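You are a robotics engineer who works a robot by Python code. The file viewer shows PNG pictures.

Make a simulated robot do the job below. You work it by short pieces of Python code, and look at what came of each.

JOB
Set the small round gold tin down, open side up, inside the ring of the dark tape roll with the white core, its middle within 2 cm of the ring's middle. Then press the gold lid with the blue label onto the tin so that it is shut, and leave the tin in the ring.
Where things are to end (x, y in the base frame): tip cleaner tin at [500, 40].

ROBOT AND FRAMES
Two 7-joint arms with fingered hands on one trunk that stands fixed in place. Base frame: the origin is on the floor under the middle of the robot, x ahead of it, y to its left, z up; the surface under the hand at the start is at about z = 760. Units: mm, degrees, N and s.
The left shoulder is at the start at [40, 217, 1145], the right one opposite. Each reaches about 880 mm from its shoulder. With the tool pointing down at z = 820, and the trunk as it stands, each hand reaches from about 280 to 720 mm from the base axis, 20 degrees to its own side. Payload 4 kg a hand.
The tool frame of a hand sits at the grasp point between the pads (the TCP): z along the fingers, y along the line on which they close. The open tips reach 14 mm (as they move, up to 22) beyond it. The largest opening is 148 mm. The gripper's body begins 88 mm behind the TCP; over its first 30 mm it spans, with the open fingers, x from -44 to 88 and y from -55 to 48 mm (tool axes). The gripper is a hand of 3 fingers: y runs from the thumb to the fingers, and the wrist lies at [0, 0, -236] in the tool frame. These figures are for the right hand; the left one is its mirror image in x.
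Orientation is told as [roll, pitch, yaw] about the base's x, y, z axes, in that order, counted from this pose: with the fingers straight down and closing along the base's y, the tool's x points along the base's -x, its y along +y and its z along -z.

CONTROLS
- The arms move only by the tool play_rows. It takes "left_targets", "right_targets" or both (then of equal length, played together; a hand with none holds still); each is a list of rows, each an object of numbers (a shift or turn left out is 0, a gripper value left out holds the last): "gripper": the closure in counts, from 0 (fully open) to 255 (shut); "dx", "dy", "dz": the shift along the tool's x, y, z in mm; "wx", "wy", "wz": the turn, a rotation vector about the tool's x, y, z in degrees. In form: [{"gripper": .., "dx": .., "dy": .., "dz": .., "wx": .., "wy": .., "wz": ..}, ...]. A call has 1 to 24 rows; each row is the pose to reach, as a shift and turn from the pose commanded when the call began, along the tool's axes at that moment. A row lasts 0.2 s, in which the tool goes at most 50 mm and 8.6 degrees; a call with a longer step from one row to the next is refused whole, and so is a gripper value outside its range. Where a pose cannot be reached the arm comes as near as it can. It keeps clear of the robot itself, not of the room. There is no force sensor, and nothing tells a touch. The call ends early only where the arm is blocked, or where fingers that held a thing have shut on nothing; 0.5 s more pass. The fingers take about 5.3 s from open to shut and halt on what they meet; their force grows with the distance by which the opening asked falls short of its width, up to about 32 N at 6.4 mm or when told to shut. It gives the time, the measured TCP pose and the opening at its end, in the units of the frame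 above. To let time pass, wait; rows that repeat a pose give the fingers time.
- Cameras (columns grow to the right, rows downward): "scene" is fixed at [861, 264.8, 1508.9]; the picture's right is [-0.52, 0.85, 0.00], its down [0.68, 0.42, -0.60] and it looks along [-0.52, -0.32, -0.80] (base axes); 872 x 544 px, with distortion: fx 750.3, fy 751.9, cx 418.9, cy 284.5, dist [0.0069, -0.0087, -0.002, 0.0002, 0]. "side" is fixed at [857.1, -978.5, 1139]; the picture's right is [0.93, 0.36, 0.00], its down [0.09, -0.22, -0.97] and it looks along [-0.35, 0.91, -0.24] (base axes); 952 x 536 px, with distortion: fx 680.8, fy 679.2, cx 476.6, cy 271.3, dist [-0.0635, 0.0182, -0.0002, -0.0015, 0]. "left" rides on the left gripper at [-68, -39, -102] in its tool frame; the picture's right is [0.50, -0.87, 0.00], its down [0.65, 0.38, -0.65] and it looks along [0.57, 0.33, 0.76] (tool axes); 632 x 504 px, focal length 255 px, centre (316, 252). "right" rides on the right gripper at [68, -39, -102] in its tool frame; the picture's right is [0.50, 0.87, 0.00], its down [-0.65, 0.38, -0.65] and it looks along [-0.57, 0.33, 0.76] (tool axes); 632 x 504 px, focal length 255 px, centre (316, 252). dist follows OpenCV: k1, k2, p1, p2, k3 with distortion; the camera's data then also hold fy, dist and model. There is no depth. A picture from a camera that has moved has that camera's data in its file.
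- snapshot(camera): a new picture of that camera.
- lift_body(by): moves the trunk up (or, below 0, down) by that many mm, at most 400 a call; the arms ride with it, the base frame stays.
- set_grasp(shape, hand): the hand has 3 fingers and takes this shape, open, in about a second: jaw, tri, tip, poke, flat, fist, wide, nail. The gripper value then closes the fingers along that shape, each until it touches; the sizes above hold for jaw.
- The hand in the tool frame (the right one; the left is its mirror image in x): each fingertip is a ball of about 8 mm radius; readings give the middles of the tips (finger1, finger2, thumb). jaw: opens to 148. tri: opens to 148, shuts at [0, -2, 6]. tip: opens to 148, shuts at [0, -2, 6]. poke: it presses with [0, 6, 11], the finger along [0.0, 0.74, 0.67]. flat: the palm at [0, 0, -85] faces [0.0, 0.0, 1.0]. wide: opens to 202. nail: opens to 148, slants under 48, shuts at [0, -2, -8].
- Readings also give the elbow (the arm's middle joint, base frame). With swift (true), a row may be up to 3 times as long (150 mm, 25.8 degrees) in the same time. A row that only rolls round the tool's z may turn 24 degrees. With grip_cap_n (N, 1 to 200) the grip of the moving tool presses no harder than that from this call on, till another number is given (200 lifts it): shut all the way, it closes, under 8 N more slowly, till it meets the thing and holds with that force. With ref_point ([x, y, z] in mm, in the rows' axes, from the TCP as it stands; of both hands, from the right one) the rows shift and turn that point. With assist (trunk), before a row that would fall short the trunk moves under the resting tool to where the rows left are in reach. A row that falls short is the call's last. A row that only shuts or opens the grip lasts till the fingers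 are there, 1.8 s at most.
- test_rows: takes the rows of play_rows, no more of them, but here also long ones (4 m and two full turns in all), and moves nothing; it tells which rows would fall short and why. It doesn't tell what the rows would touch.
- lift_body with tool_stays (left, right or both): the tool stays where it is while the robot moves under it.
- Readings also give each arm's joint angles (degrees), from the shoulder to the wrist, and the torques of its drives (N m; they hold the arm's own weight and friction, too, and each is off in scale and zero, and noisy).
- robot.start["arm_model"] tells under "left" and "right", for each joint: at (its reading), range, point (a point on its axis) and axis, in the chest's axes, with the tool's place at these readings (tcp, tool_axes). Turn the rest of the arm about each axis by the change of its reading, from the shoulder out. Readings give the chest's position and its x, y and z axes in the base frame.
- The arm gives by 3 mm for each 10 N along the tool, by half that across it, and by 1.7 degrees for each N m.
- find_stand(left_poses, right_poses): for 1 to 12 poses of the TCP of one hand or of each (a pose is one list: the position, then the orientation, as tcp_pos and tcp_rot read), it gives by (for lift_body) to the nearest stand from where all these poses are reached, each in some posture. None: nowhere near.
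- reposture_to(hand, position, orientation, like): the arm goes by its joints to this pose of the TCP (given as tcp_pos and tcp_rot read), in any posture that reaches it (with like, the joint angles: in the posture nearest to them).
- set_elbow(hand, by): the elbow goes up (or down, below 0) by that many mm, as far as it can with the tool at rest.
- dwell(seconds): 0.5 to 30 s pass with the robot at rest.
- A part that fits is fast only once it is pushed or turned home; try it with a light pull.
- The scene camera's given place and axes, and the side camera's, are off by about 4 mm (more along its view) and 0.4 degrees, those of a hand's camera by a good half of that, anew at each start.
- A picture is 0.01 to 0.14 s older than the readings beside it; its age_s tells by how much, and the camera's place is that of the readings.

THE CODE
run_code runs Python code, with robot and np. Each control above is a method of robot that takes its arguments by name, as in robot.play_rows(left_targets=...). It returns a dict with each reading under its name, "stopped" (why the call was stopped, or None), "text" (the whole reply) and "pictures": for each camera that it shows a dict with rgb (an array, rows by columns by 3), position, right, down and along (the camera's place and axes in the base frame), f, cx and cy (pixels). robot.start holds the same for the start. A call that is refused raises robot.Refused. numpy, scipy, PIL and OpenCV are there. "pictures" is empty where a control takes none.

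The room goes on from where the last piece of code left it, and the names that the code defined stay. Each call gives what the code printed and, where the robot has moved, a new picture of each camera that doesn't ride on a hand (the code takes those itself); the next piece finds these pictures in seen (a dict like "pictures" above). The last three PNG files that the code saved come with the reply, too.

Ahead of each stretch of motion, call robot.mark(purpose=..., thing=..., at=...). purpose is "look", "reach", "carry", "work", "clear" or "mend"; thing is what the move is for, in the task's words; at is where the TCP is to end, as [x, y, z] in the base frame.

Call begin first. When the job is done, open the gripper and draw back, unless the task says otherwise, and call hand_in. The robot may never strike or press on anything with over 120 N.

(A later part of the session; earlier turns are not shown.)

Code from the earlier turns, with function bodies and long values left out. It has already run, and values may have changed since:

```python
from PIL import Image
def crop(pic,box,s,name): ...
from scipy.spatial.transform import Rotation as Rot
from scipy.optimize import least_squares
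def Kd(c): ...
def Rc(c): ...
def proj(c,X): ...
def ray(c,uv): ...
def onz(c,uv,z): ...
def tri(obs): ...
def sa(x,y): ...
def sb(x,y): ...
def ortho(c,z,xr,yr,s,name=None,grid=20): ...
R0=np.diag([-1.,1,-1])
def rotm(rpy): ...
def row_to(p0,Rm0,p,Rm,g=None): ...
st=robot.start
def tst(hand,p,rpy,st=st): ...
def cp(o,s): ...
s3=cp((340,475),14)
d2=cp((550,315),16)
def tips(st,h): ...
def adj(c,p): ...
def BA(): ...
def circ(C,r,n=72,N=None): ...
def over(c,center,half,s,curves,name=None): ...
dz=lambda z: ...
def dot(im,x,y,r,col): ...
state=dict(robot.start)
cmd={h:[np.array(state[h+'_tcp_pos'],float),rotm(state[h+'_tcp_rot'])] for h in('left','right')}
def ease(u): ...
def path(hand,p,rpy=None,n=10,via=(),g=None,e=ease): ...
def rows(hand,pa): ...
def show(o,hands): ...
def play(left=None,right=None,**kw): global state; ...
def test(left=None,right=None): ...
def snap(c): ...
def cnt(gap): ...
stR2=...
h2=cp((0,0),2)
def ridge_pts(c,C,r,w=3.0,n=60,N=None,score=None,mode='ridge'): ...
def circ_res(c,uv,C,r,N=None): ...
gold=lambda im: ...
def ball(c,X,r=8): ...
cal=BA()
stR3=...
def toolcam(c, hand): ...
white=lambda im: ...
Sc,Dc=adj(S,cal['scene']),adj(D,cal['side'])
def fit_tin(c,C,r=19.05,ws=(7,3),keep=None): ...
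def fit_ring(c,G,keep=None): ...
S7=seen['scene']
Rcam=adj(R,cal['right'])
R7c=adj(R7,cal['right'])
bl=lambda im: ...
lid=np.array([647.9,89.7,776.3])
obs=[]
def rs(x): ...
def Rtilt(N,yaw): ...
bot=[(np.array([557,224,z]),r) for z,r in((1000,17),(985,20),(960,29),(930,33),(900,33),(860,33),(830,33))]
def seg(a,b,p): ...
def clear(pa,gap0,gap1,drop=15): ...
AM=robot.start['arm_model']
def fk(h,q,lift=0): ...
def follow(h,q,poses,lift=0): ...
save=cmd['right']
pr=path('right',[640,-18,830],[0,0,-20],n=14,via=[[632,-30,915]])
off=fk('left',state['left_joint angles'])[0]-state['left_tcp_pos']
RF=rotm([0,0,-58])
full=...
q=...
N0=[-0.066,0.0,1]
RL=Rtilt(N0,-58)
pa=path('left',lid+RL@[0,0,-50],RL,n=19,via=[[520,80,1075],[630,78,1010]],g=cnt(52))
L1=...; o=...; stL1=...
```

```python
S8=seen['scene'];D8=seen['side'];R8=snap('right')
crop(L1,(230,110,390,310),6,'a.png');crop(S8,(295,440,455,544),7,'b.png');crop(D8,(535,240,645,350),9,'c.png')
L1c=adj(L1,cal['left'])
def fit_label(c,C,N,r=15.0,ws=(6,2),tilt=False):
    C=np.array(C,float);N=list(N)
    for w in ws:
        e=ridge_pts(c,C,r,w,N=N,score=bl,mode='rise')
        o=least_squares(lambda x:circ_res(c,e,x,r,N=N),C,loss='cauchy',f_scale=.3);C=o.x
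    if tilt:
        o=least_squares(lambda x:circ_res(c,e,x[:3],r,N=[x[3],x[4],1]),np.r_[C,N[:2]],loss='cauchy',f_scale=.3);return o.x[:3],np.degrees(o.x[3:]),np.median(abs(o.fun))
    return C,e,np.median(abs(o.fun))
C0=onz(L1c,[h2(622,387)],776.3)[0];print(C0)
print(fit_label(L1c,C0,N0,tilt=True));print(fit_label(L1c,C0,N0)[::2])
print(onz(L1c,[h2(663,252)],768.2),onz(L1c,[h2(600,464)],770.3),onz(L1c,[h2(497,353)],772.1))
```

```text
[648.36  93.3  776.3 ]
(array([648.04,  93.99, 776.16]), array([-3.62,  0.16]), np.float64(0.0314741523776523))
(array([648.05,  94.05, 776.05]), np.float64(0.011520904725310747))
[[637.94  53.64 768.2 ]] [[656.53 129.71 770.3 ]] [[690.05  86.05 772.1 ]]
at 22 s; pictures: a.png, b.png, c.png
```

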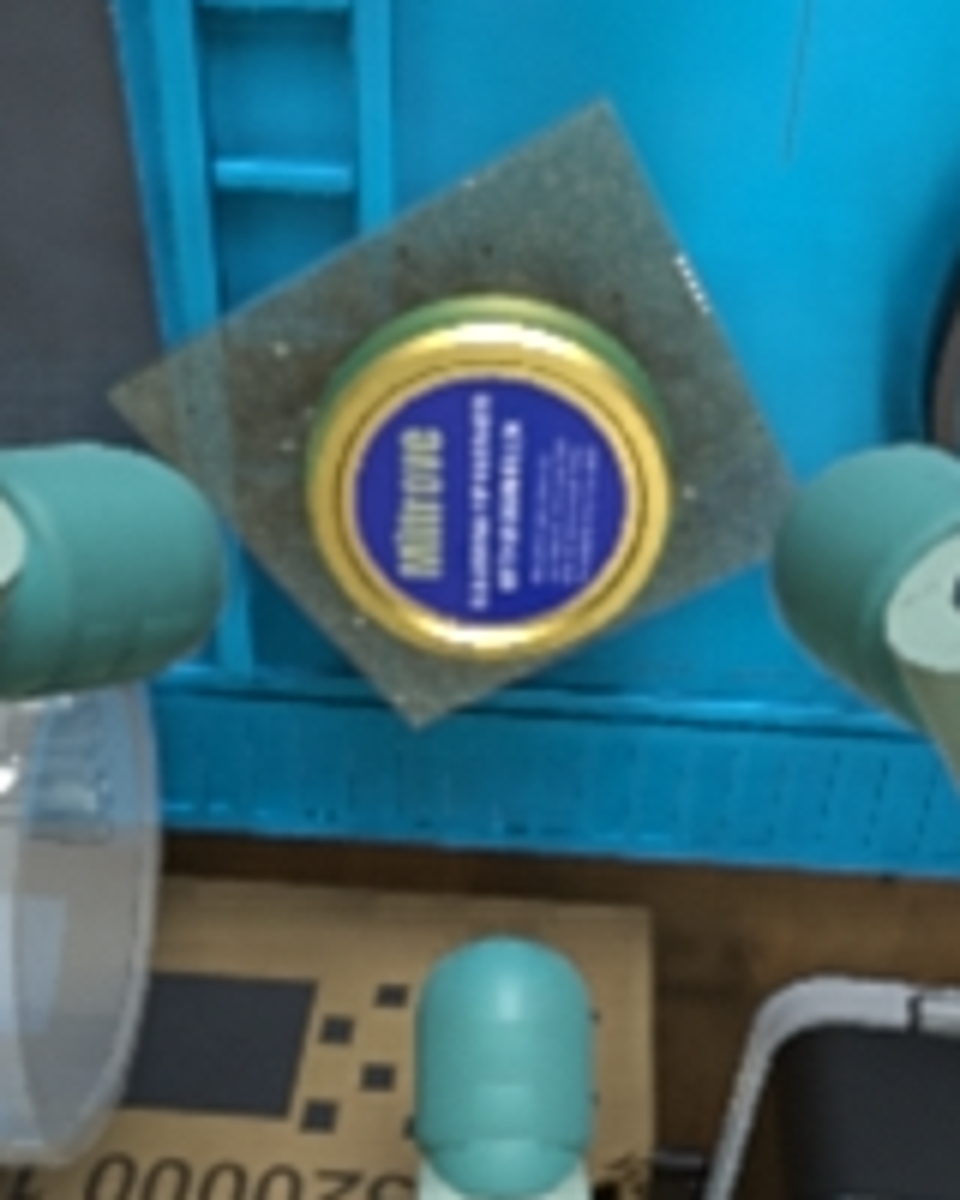

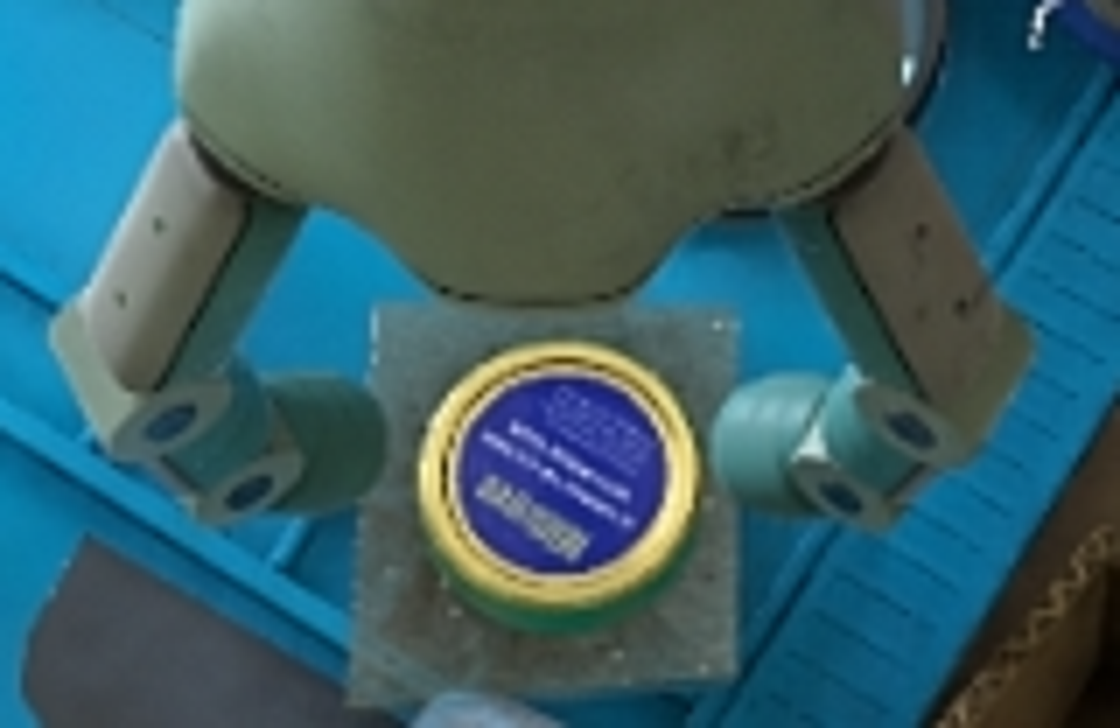

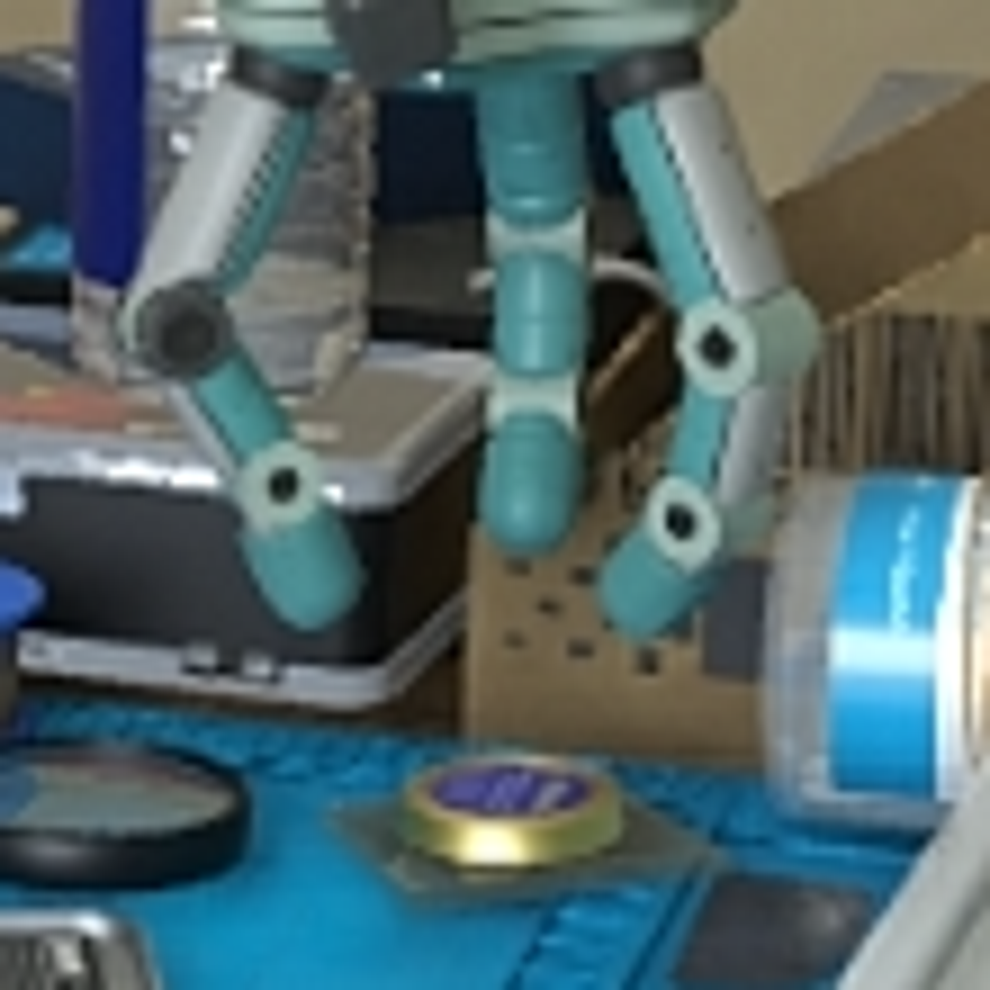

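```python
def shifted(c,d): c2=dict(c);c2['position']=c['position']+np.array(d);return c2
Cl=fit_label(L1c,C0,N0)[0]
lid=np.array([647.77,89.78,776.35])
L1w=shifted(L1c,lid-Cl)
a_=cp((230,110),6);b_=cp((295,440),7);c_=cp((535,240),9)
f1=tri([(L1w,a_(116,570)),(Sc,b_(322,443)),(Dc,c_(648,590))])
f2=tri([(L1w,a_(505,1025)),(Sc,b_(782,443)),(Dc,c_(529,508))])
f3=tri([(L1w,a_(885,560)),(Dc,c_(310,580))])
print(f1,f2,f3,sep='\n');T=np.array([f1[0],f2[0],f3[0]]);print(tips(stL1,'left'))
print('tips rel lid, tool axes',(T-lid)@RL,((T-lid)@RL).mean(0))
n=-RL[:,2]
cur=[circ(lid,15,N=n),circ(lid,20.3,N=n),circ(lid-7*n,20.3,N=n)]+[ball(L1w,X,9) for X in T]
im1=over(L1w,lid,50,10,cur)
Image.fromarray(im1).save('a.png')
cur=[circ(lid,15,N=n),circ(lid,20.3,N=n),circ(lid-7*n,20.3,N=n)]+[ball(Dc,X,9) for X in T]
over(Dc,lid+dz(20),36,14,cur,'b.png')
for k,ob in(('c1',[(Sc,s3(117,112)),(L1w,a_(606,95)),(Dc,d2(500,395))]),('c3',[(Sc,s3(845,865)),(L1w,a_(418,732))]),('c4',[(Sc,s3(62,930)),(L1w,a_(105,398)),(Dc,d2(1045,315))])):
    X,r_=tri(ob);print(k,X,(X-lid)@n,r_)
off=fk('left',state['left_joint angles'])[0]-state['left_tcp_pos']
q=follow('left',state['left_joint angles'],[(lid+n*z+off,RL,0) for z in(35,20,5)])[-1]
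t,Rt,Ps,As=fk('left',q);Ps=Ps-off;w=Ps[5];print(Ps[3],min(seg(w+As[4]*280,w,b_)-r_ for b_,r_ in bot))
```

```text
(array([674.46,  71.97, 823.18]), [array([ 0.2, -1. ]), array([ 0.4, -0.2]), array([ 0.3, -0.2])])
(array([641.95, 124.01, 821.23]), [array([-0. , -0.5]), array([0.1, 0.2]), array([-0. , -0.2])])
(array([613.29,  69.47, 819.18]), [array([-0., -0.]), array([ 0., -0.])])
[[675.08  71.82 821.58]
 [643.2  121.46 820.29]
 [615.29  69.49 818.23]]
tips rel lid, tool axes [[-30.85  15.77 -44.97]
 [ 30.54  15.72 -45.17]
 [ -0.49 -37.54 -45.01]] [ -0.27  -2.02 -45.05]
c1 [638.43  49.63 768.21] -7.50609953355616 [array([-0.3,  0.1]), array([-0.7,  0.6]), array([-0.4, -0. ])]
c3 [657.06 125.66 769.87] -7.079848157926034 [array([ 0.3, -0.2]), array([-0.4, -0.2])]
c4 [689.68  81.55 772.33] -6.767465050591657 [array([ 0.2, -1. ]), array([ 1.3, -0.1]), array([1., 0.])]
[ 406.25  238.12 1088.29] 60.46570722691547
at 22 s; pictures: a.png, b.png
```

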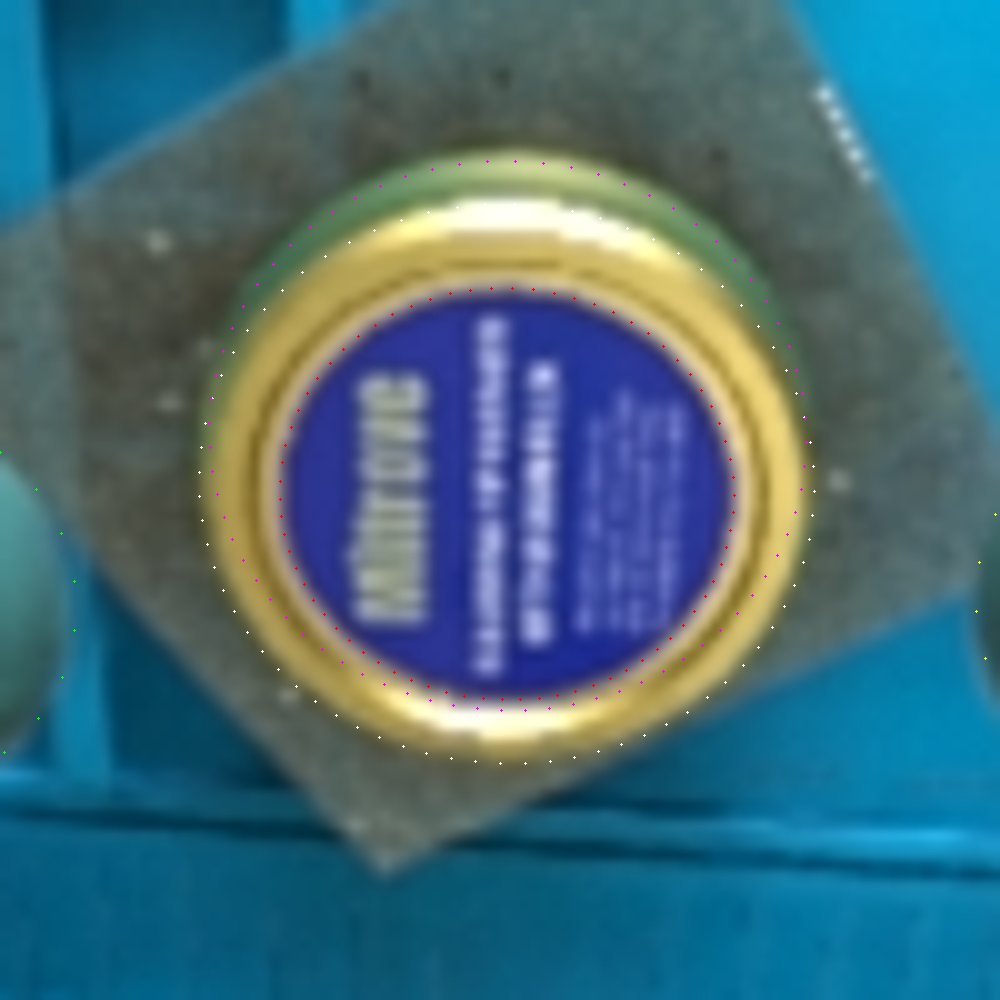

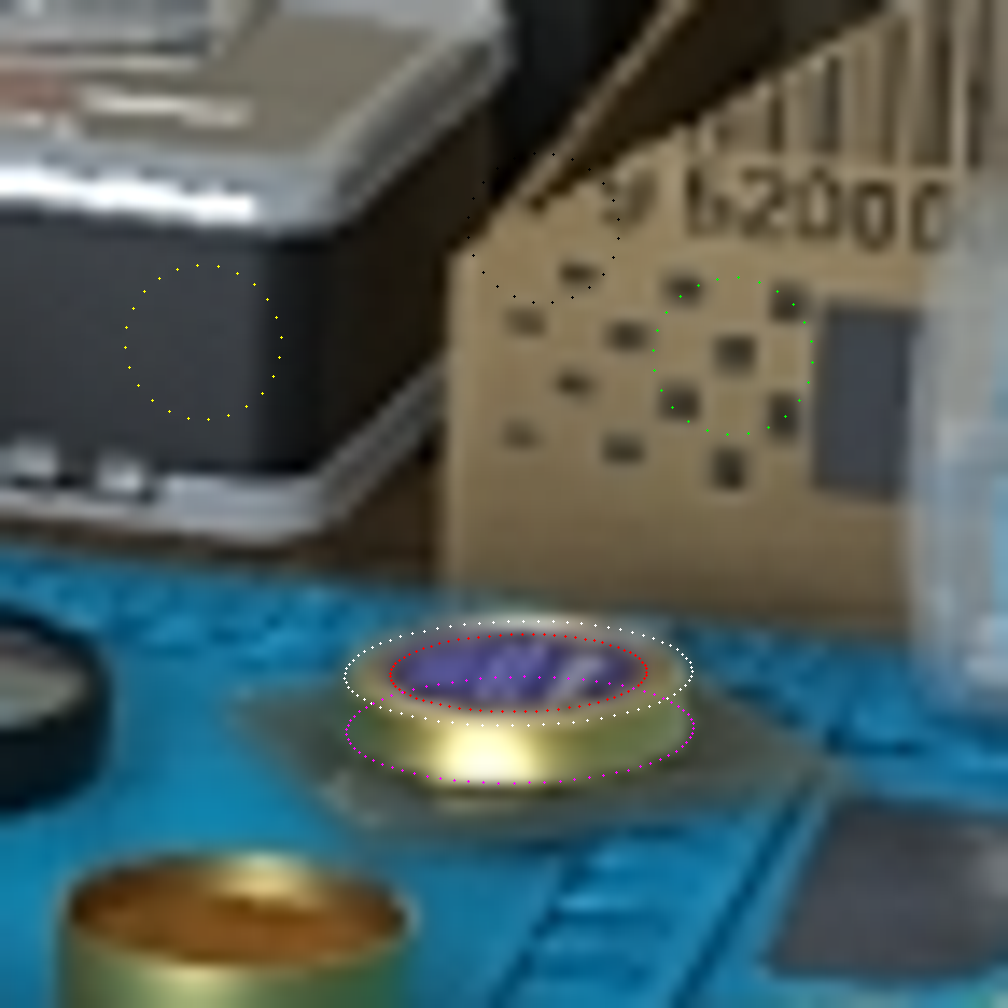

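```python
pg=cmd['left'][0]+RL@[0.2,1.7,44.2]
pa=path('left',pg,n=6,g=cnt(48))
robot.mark(purpose='reach',thing='gold lid with the blue label',at=[float(v) for v in pg.round(1)])
o=play(left=pa);print(pg)
L2=snap('left');stL2=o;print(toolcam(L2,'left'))
L2c=adj(L2,cal['left'])
C2,e,m=fit_label(L2c,Cl,N0,ws=(9,5,2));print(C2,m,fit_label(L2c,C2,N0,tilt=True))
def intool(c,X,stt): return (np.array(X)-c['position'])@Rc(c).T
print('lid in cam, before/after',intool(L1c,Cl,stL1),intool(L2c,C2,stL2))
M=Rc(L1c)@RL   # cam <- tool
print('moved (tool axes)',M.T@(intool(L1c,Cl,stL1)-intool(L2c,C2,stL2)))
crop(L2,(210,140,420,330),5,'a.png');crop(snap('side'),(545,270,645,360),10,'b.png')
```

```text
t 23.4 stopped None chest [5.5, -1.5, 1145.1]
  left tcp_pos [649.3, 90.4, 784.5]
  left tcp_rot [3.1, -1.8, -58.0]
  left finger_gap 48.3
  left fingertips [[-26.7, 15.9, 6.6], [27.0, 16.1, 5.7], [0.5, -31.7, 6.0]]
  left joint angles [83.1, 8.0, -103.7, 47.5, -112.4, 85.0, -132.2]
  left joint torques [20.72, -0.08, 5.41, -0.58, 0.26, -0.22, -0.01]
  left elbow [399.8, 239.3, 1095.2]
[648.85  90.77 782.18]
[ -67.87  -39.49 -103.1 ]
[648.06  93.69 777.4 ] 0.08537079554649314 (array([648.07,  93.83, 777.21]), array([-3.58, -0.38]), np.float64(0.04765449281892769))
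lid in cam, before/after [ -3.16 -38.32 168.56] [ -2.11 -10.62 133.98]
moved (tool axes) [ 0.92  1.58 44.28]
at 23 s; pictures: scene, side, a.png, b.png
```

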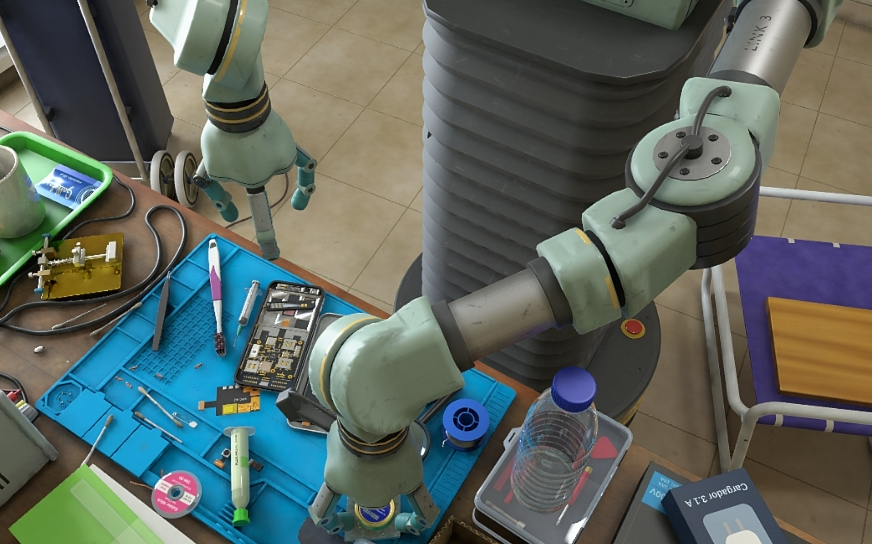

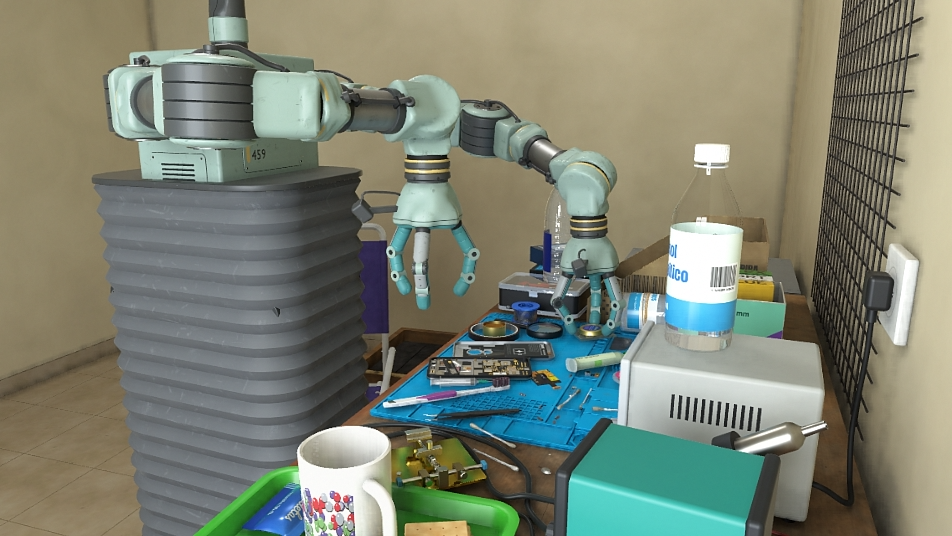

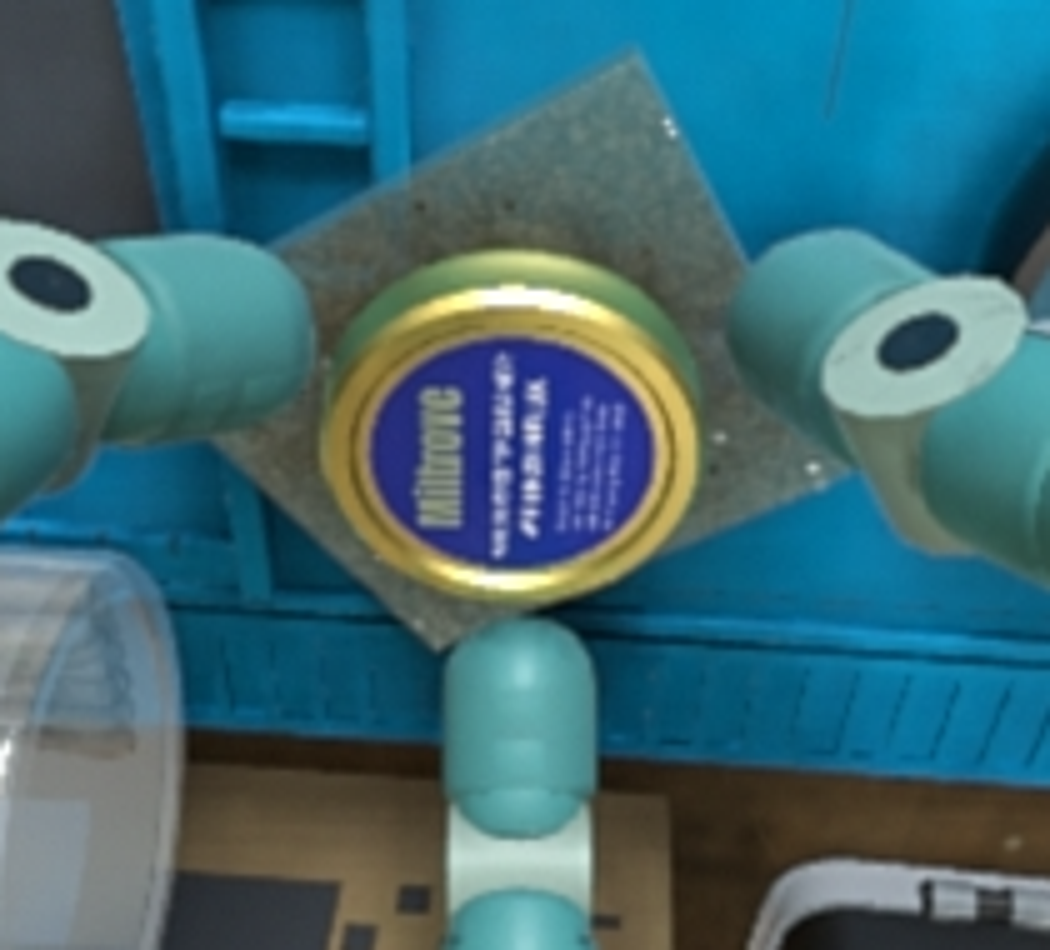

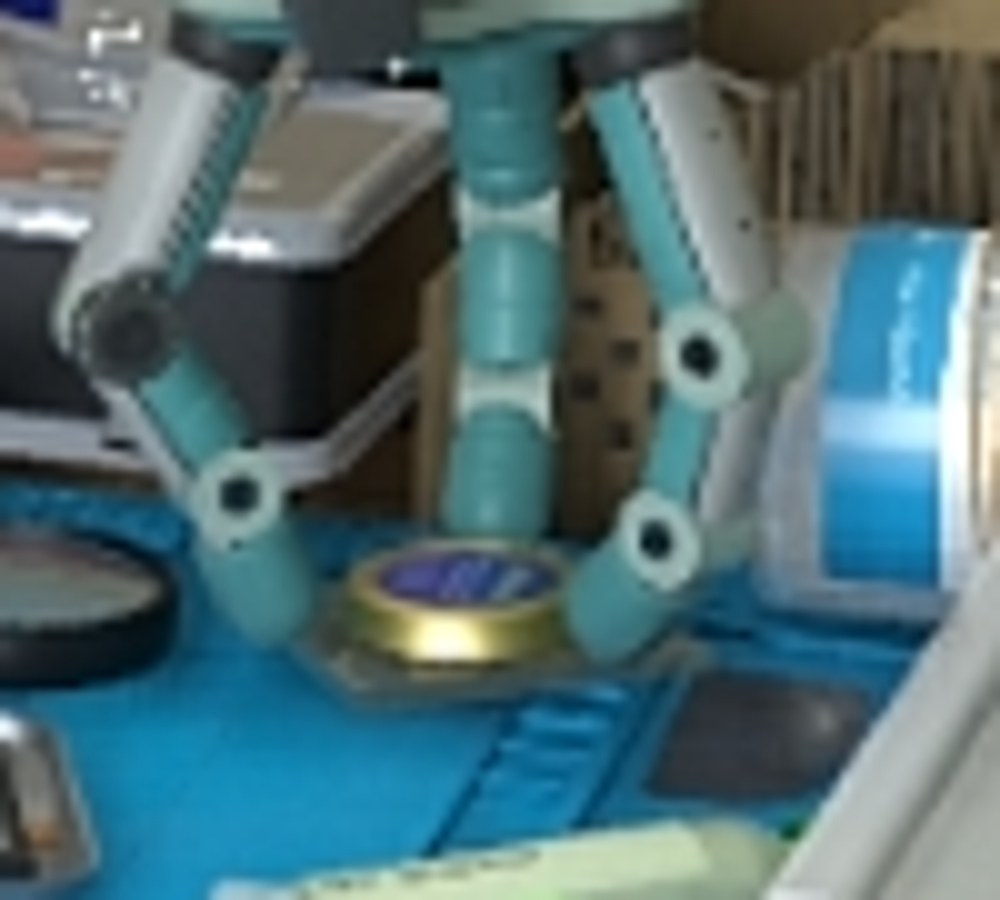

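```python
pg=cmd['left'][0]+RL@[0,0,0.8]
o=play(left=[(pg,RL,255),(pg,RL,255)],grip_cap_n=9)
L3=snap('left');stL3=o
L3c=adj(L3,cal['left'])
C3,e,m=fit_label(L3c,C2,N0,ws=(9,5,2));print(C3,m,fit_label(L3c,C3,N0,tilt=True))
print('lid moved in tool axes',M.T@(intool(L3c,C3,o)-intool(L2c,C2,o)))
crop(L3,(210,140,420,330),5,'a.png');crop(snap('side'),(545,270,645,360),10,'b.png')
```

```text
t 24.7 stopped None chest [5.3, -1.7, 1145.1]
  left tcp_pos [649.3, 91.0, 783.0]
  left tcp_rot [3.1, -1.8, -58.0]
  left finger_gap 36.3
  left fingertips [[-23.3, 12.6, 5.8], [22.1, 12.3, 5.8], [0.2, -24.2, 5.0]]
  left joint angles [83.1, 8.1, -103.6, 47.5, -112.3, 85.0, -132.3]
  left joint torques [20.41, -0.15, 4.88, -1.1, 0.23, -0.03, -0.09]
  left elbow [402.0, 238.9, 1094.8]
[646.94  93.92 777.22] 0.08342859524086835 (array([646.95,  93.99, 777.13]), array([-3.69, -0.17]), np.float64(0.07318105888794692))
lid moved in tool axes [-0.04  0.3   0.63]
at 25 s; pictures: scene, side, a.png, b.png
```

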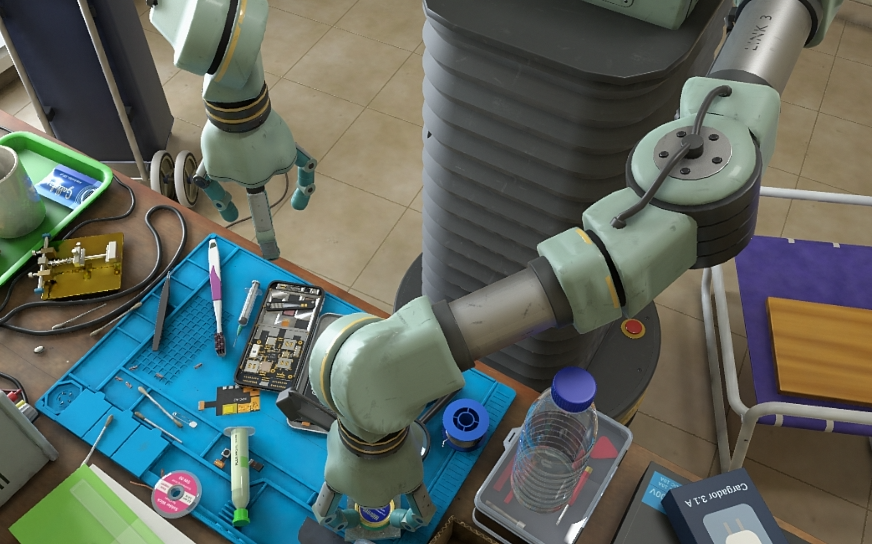

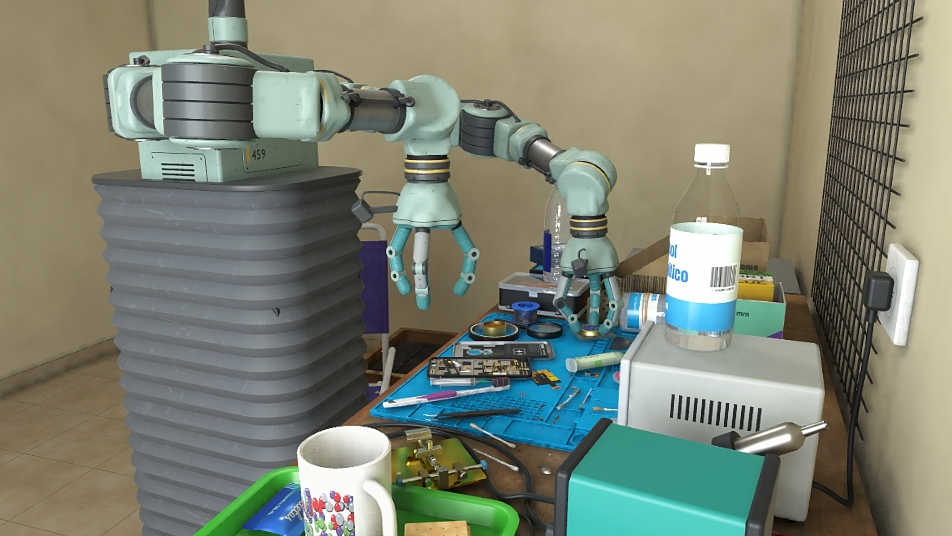

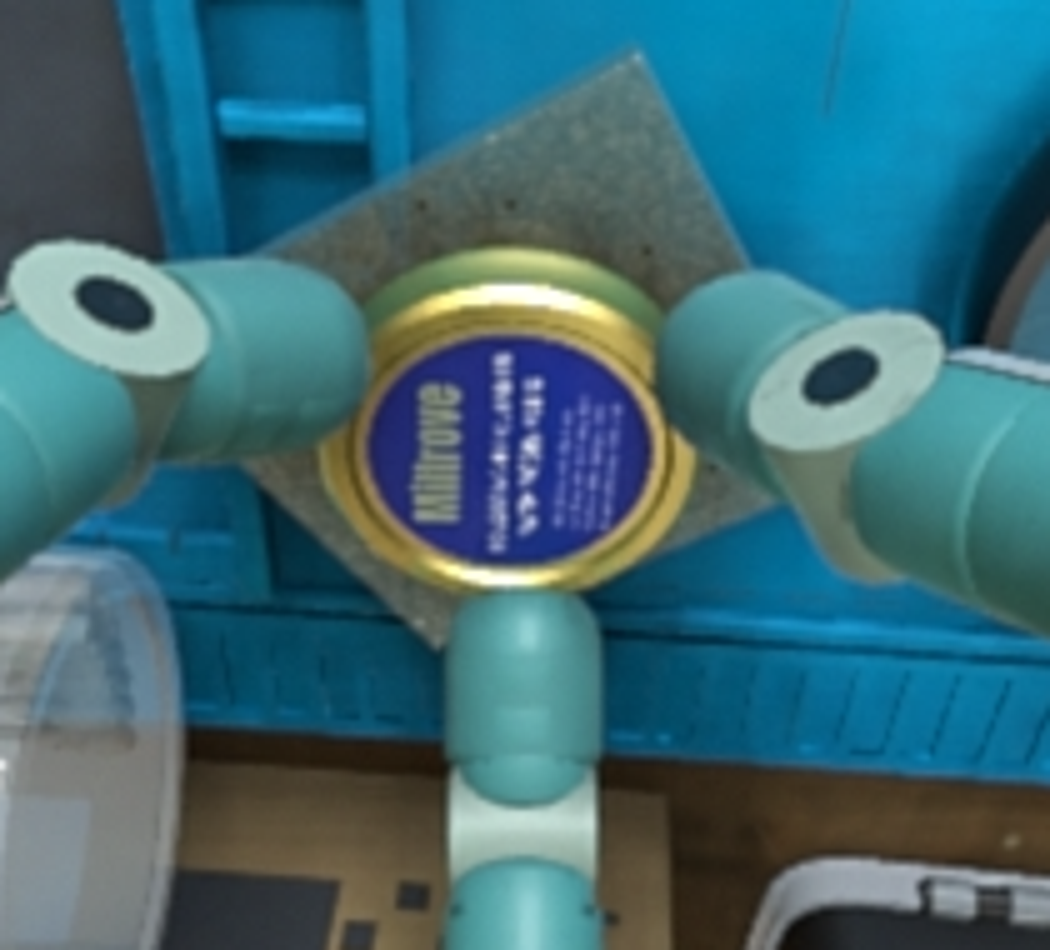

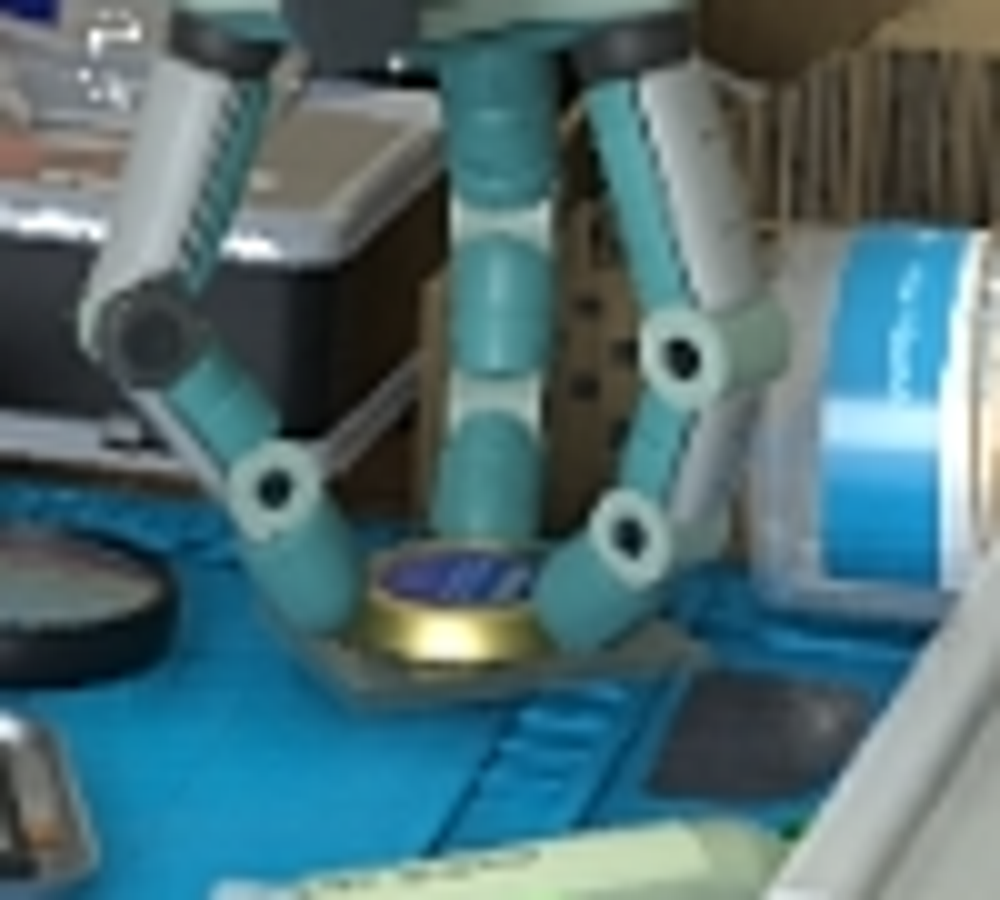

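```python
robot.mark(purpose='carry',thing='gold lid with the blue label',at=[498,36,792])
pa=path('left',cmd['left'][0]+RL@[0,0,-18],n=5)
o=play(left=pa)
L4=snap('left');stL4=o
L4c=adj(L4,cal['left'])
guess=L4c['position']+intool(L3c,C3,o)@Rc(L4c)
C4,e,m=fit_label(L4c,guess,N0,ws=(9,5,2));print(C4,m,fit_label(L4c,C4,N0,tilt=True))
print('lid moved in tool axes',M.T@(intool(L4c,C4,o)-intool(L3c,C3,o)))
crop(L4,(210,140,420,330),5,'a.png');crop(snap('side'),(545,270,645,360),10,'b.png')
S7c=adj(S7,cal['scene'])
e=ridge_pts(S7c,[496,35.5,781.5],19,3,score=gold)
o3=least_squares(lambda x:circ_res(S7c,e,[x[0],x[1],781.7],x[2]),[496,35.5,19],loss='cauchy',f_scale=.3);print('tin by scene',o3.x,np.median(abs(o3.fun)))
```

```text
t 26.1 stopped None chest [5.8, -1.5, 1145.4]
  left tcp_pos [647.5, 89.6, 801.5]
  left tcp_rot [3.1, -1.9, -58.1]
  left finger_gap 32.3
  left fingertips [[-17.3, 10.5, 3.8], [18.4, 10.0, 5.3], [0.3, -20.3, 3.9]]
  left joint angles [84.0, 9.1, -101.3, 49.8, -115.0, 87.9, -132.2]
  left joint torques [22.42, 0.64, 5.74, -0.44, 0.35, -0.08, 0.0]
  left elbow [402.7, 245.4, 1101.9]
[646.5   92.38 789.56] 0.20937970595389116 (array([646.49,  92.98, 788.67]), array([-5.18, -0.98]), np.float64(0.12998571036574078))
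lid moved in tool axes [ 0.16 -3.09  4.6 ]
tin by scene [495.03  35.38  18.87] 0.06580279999623156
at 26 s; pictures: scene, side, a.png, b.png
```

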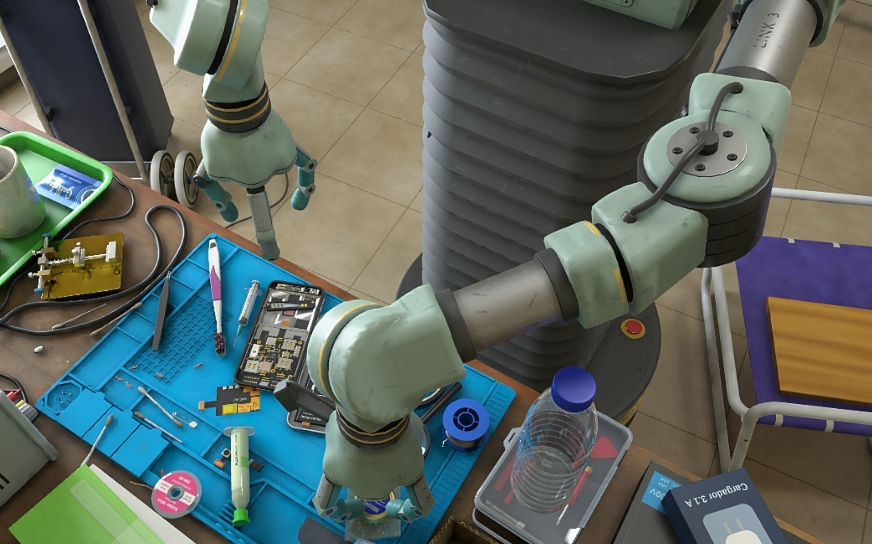

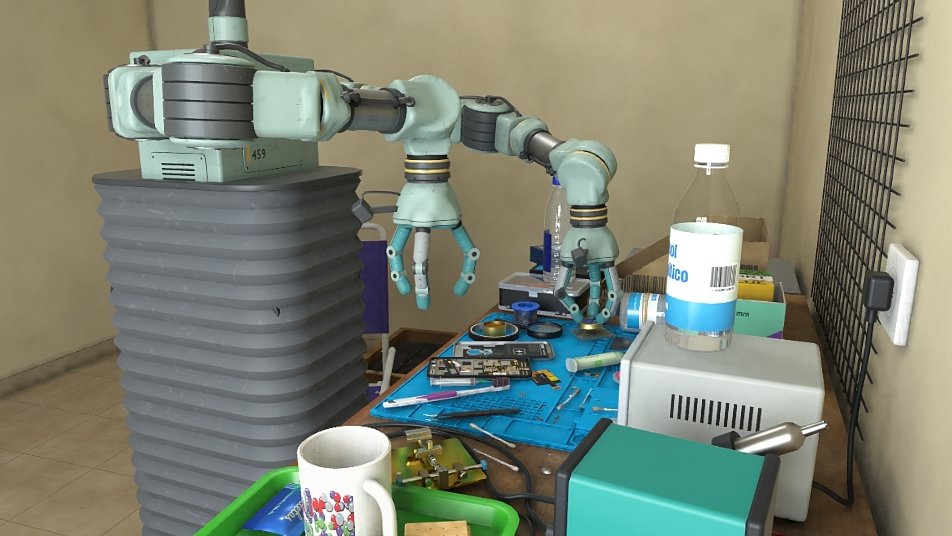

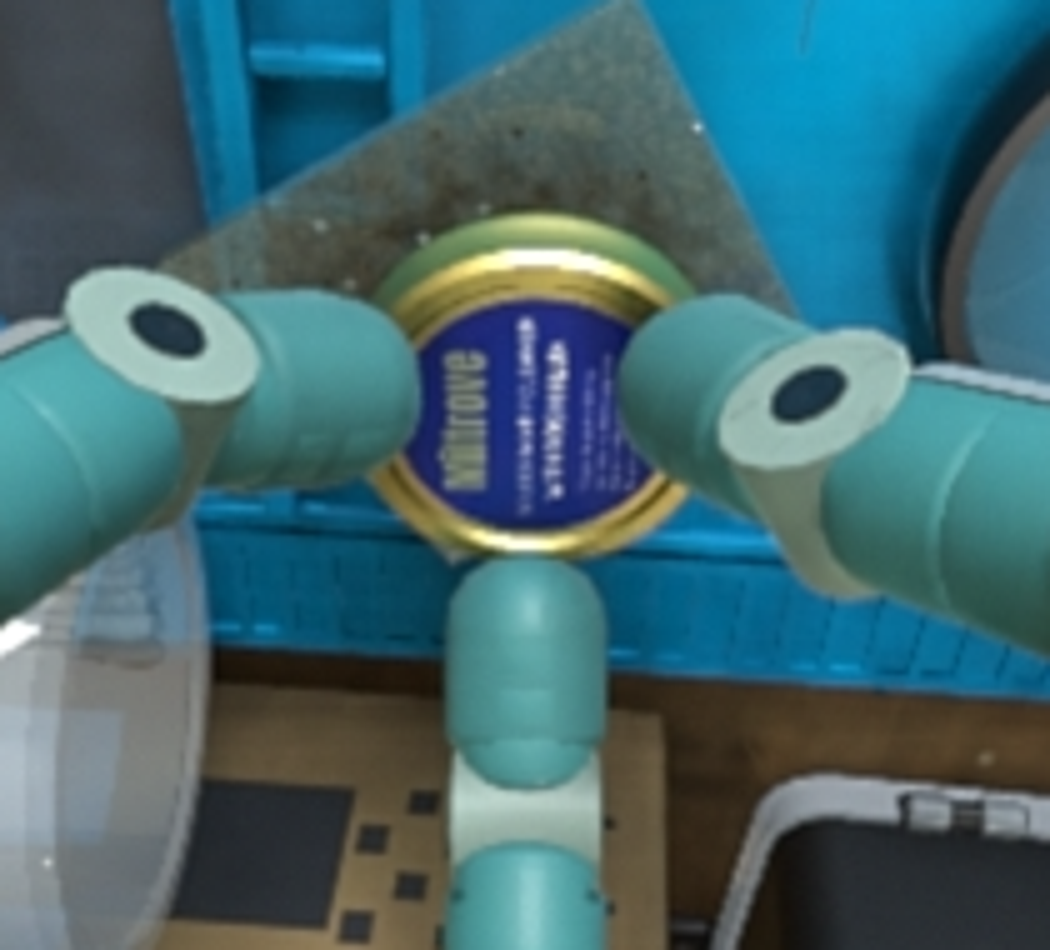

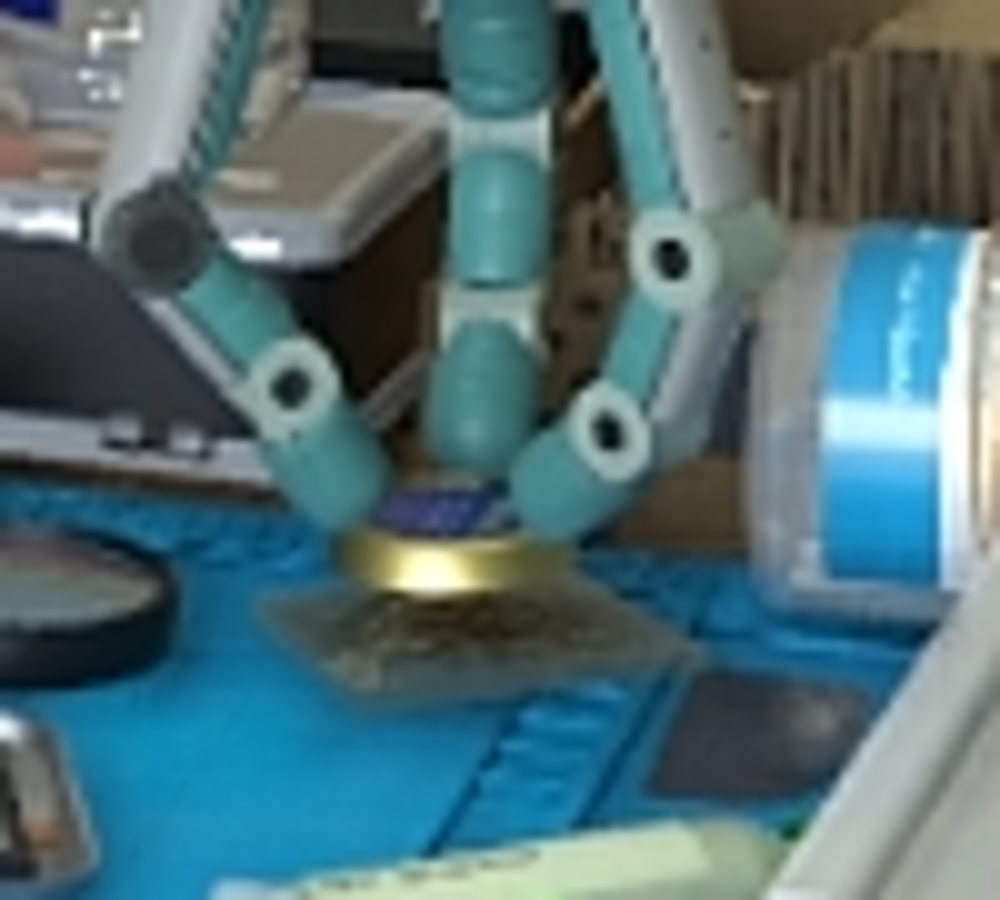

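```python
o=robot.snapshot(camera='left');print(o['text']);L5=o['pictures']['left']
L5c=adj(L5,cal['left'])
C5,e,m=fit_label(L5c,C4,N0,ws=(9,5,2));print(C5,m,fit_label(L5c,C5,N0,tilt=True))
print('lid moved in tool axes',M.T@(intool(L5c,C5,o)-intool(L3c,C3,o)))
crop(L5,(210,140,420,330),5,'a.png');crop(snap('side'),(545,270,645,360),10,'b.png')
```

```text
taken
[646.52  92.43 789.5 ] 0.20337656329292025 (array([646.51,  93.  , 788.63]), array([-5.02, -1.07]), np.float64(0.14337425263887685))
lid moved in tool axes [ 0.2  -3.06  4.66]
at 26 s; pictures: a.png, b.png
```

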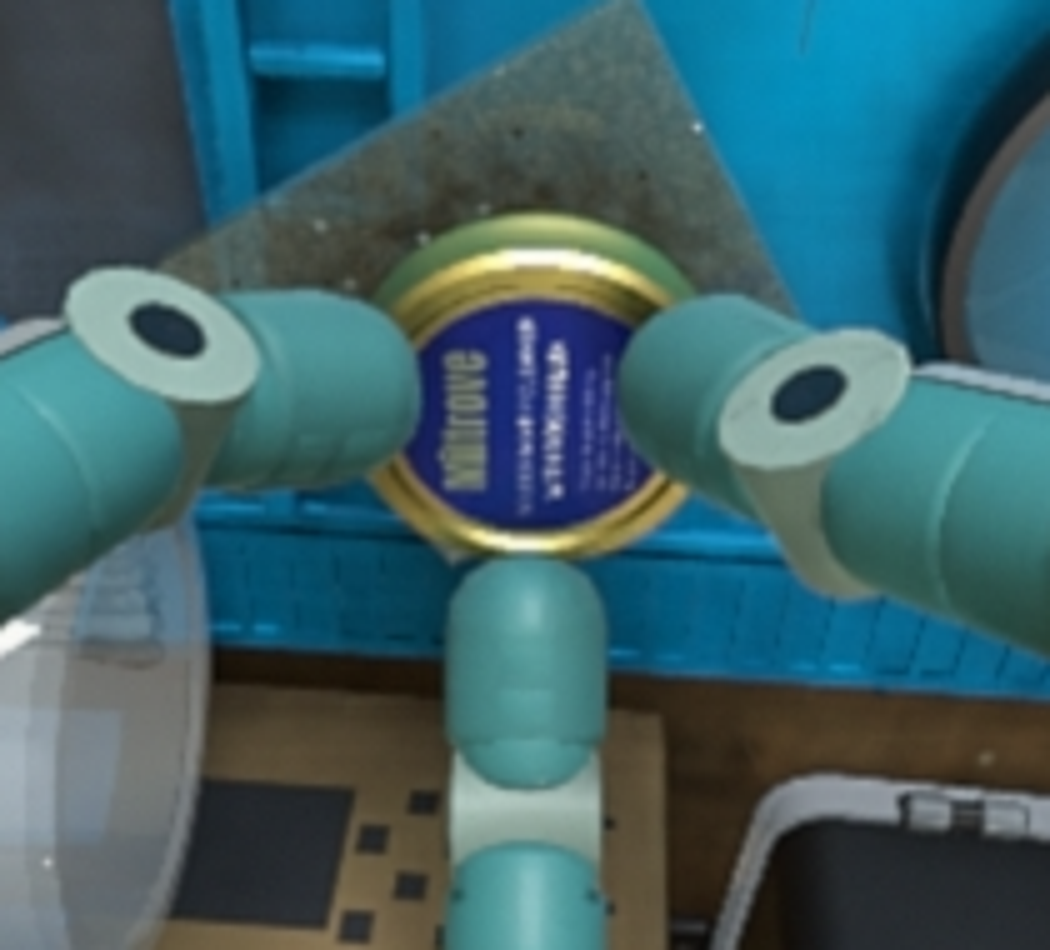

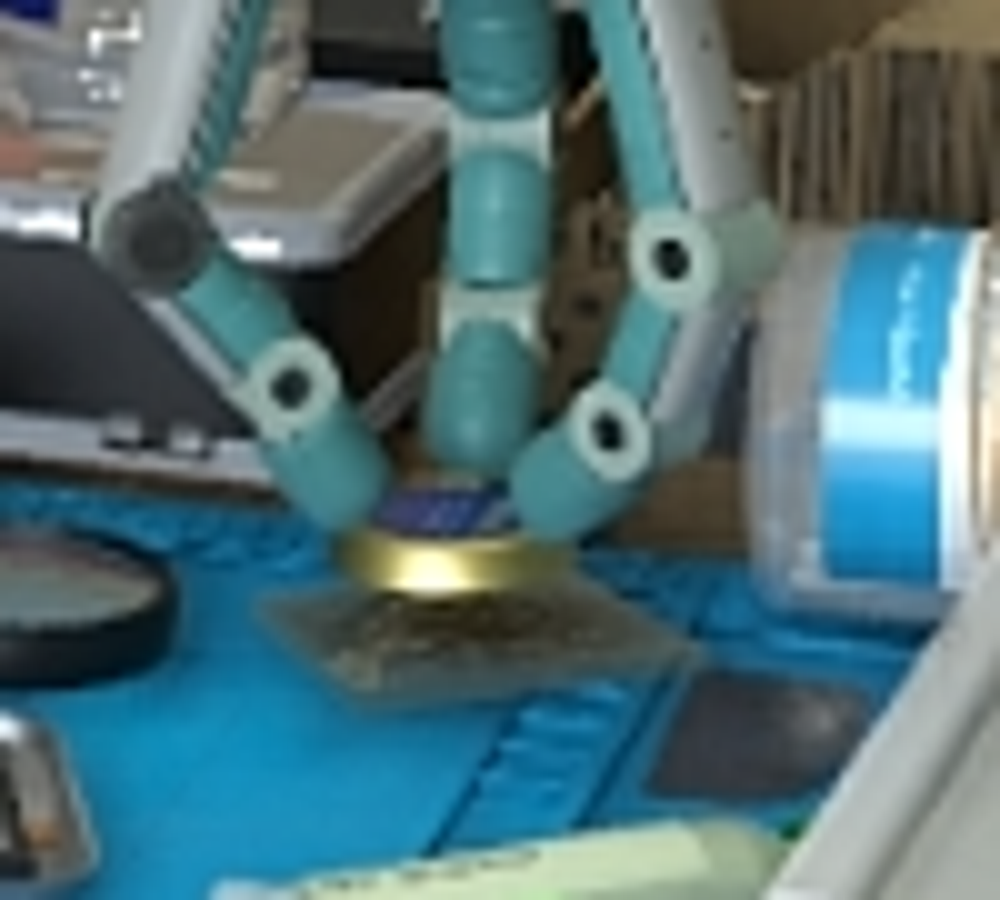

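```python
o=robot.dwell(seconds=1.0);state=o;show(o,['left'])
L6=snap('left');L6c=adj(L6,cal['left'])
C6,e,m=fit_label(L6c,C4,N0,ws=(9,5,2));print(C6,m,fit_label(L6c,C6,N0,tilt=True))
print('lid moved in tool axes',M.T@(intool(L6c,C6,o)-intool(L3c,C3,o)))
crop(L6,(210,140,420,330),5,'a.png');crop(snap('side'),(545,270,645,360),10,'b.png')
```

```text
t 27.1 stopped None chest [5.8, -1.5, 1145.4]
  left tcp_pos [647.6, 89.6, 801.7]
  left tcp_rot [3.1, -1.8, -58.0]
  left finger_gap 13.3
  left fingertips [[-14.0, 7.9, 6.3], [13.3, 7.3, 6.0], [0.4, -15.3, 5.4]]
  left joint angles [84.1, 9.1, -101.3, 49.7, -115.0, 87.9, -132.2]
  left joint torques [21.85, -0.29, 5.95, -0.64, 0.25, -0.18, -0.04]
  left elbow [402.7, 245.4, 1101.9]
[646.9   89.55 792.5 ] 0.8742392698309183 (array([646.96,  91.1 , 789.96]), array([-9.84, -8.29]), np.float64(0.622615402004738))
lid moved in tool axes [-2.54 -4.13  1.9 ]
at 27 s; pictures: scene, side, a.png, b.png
```

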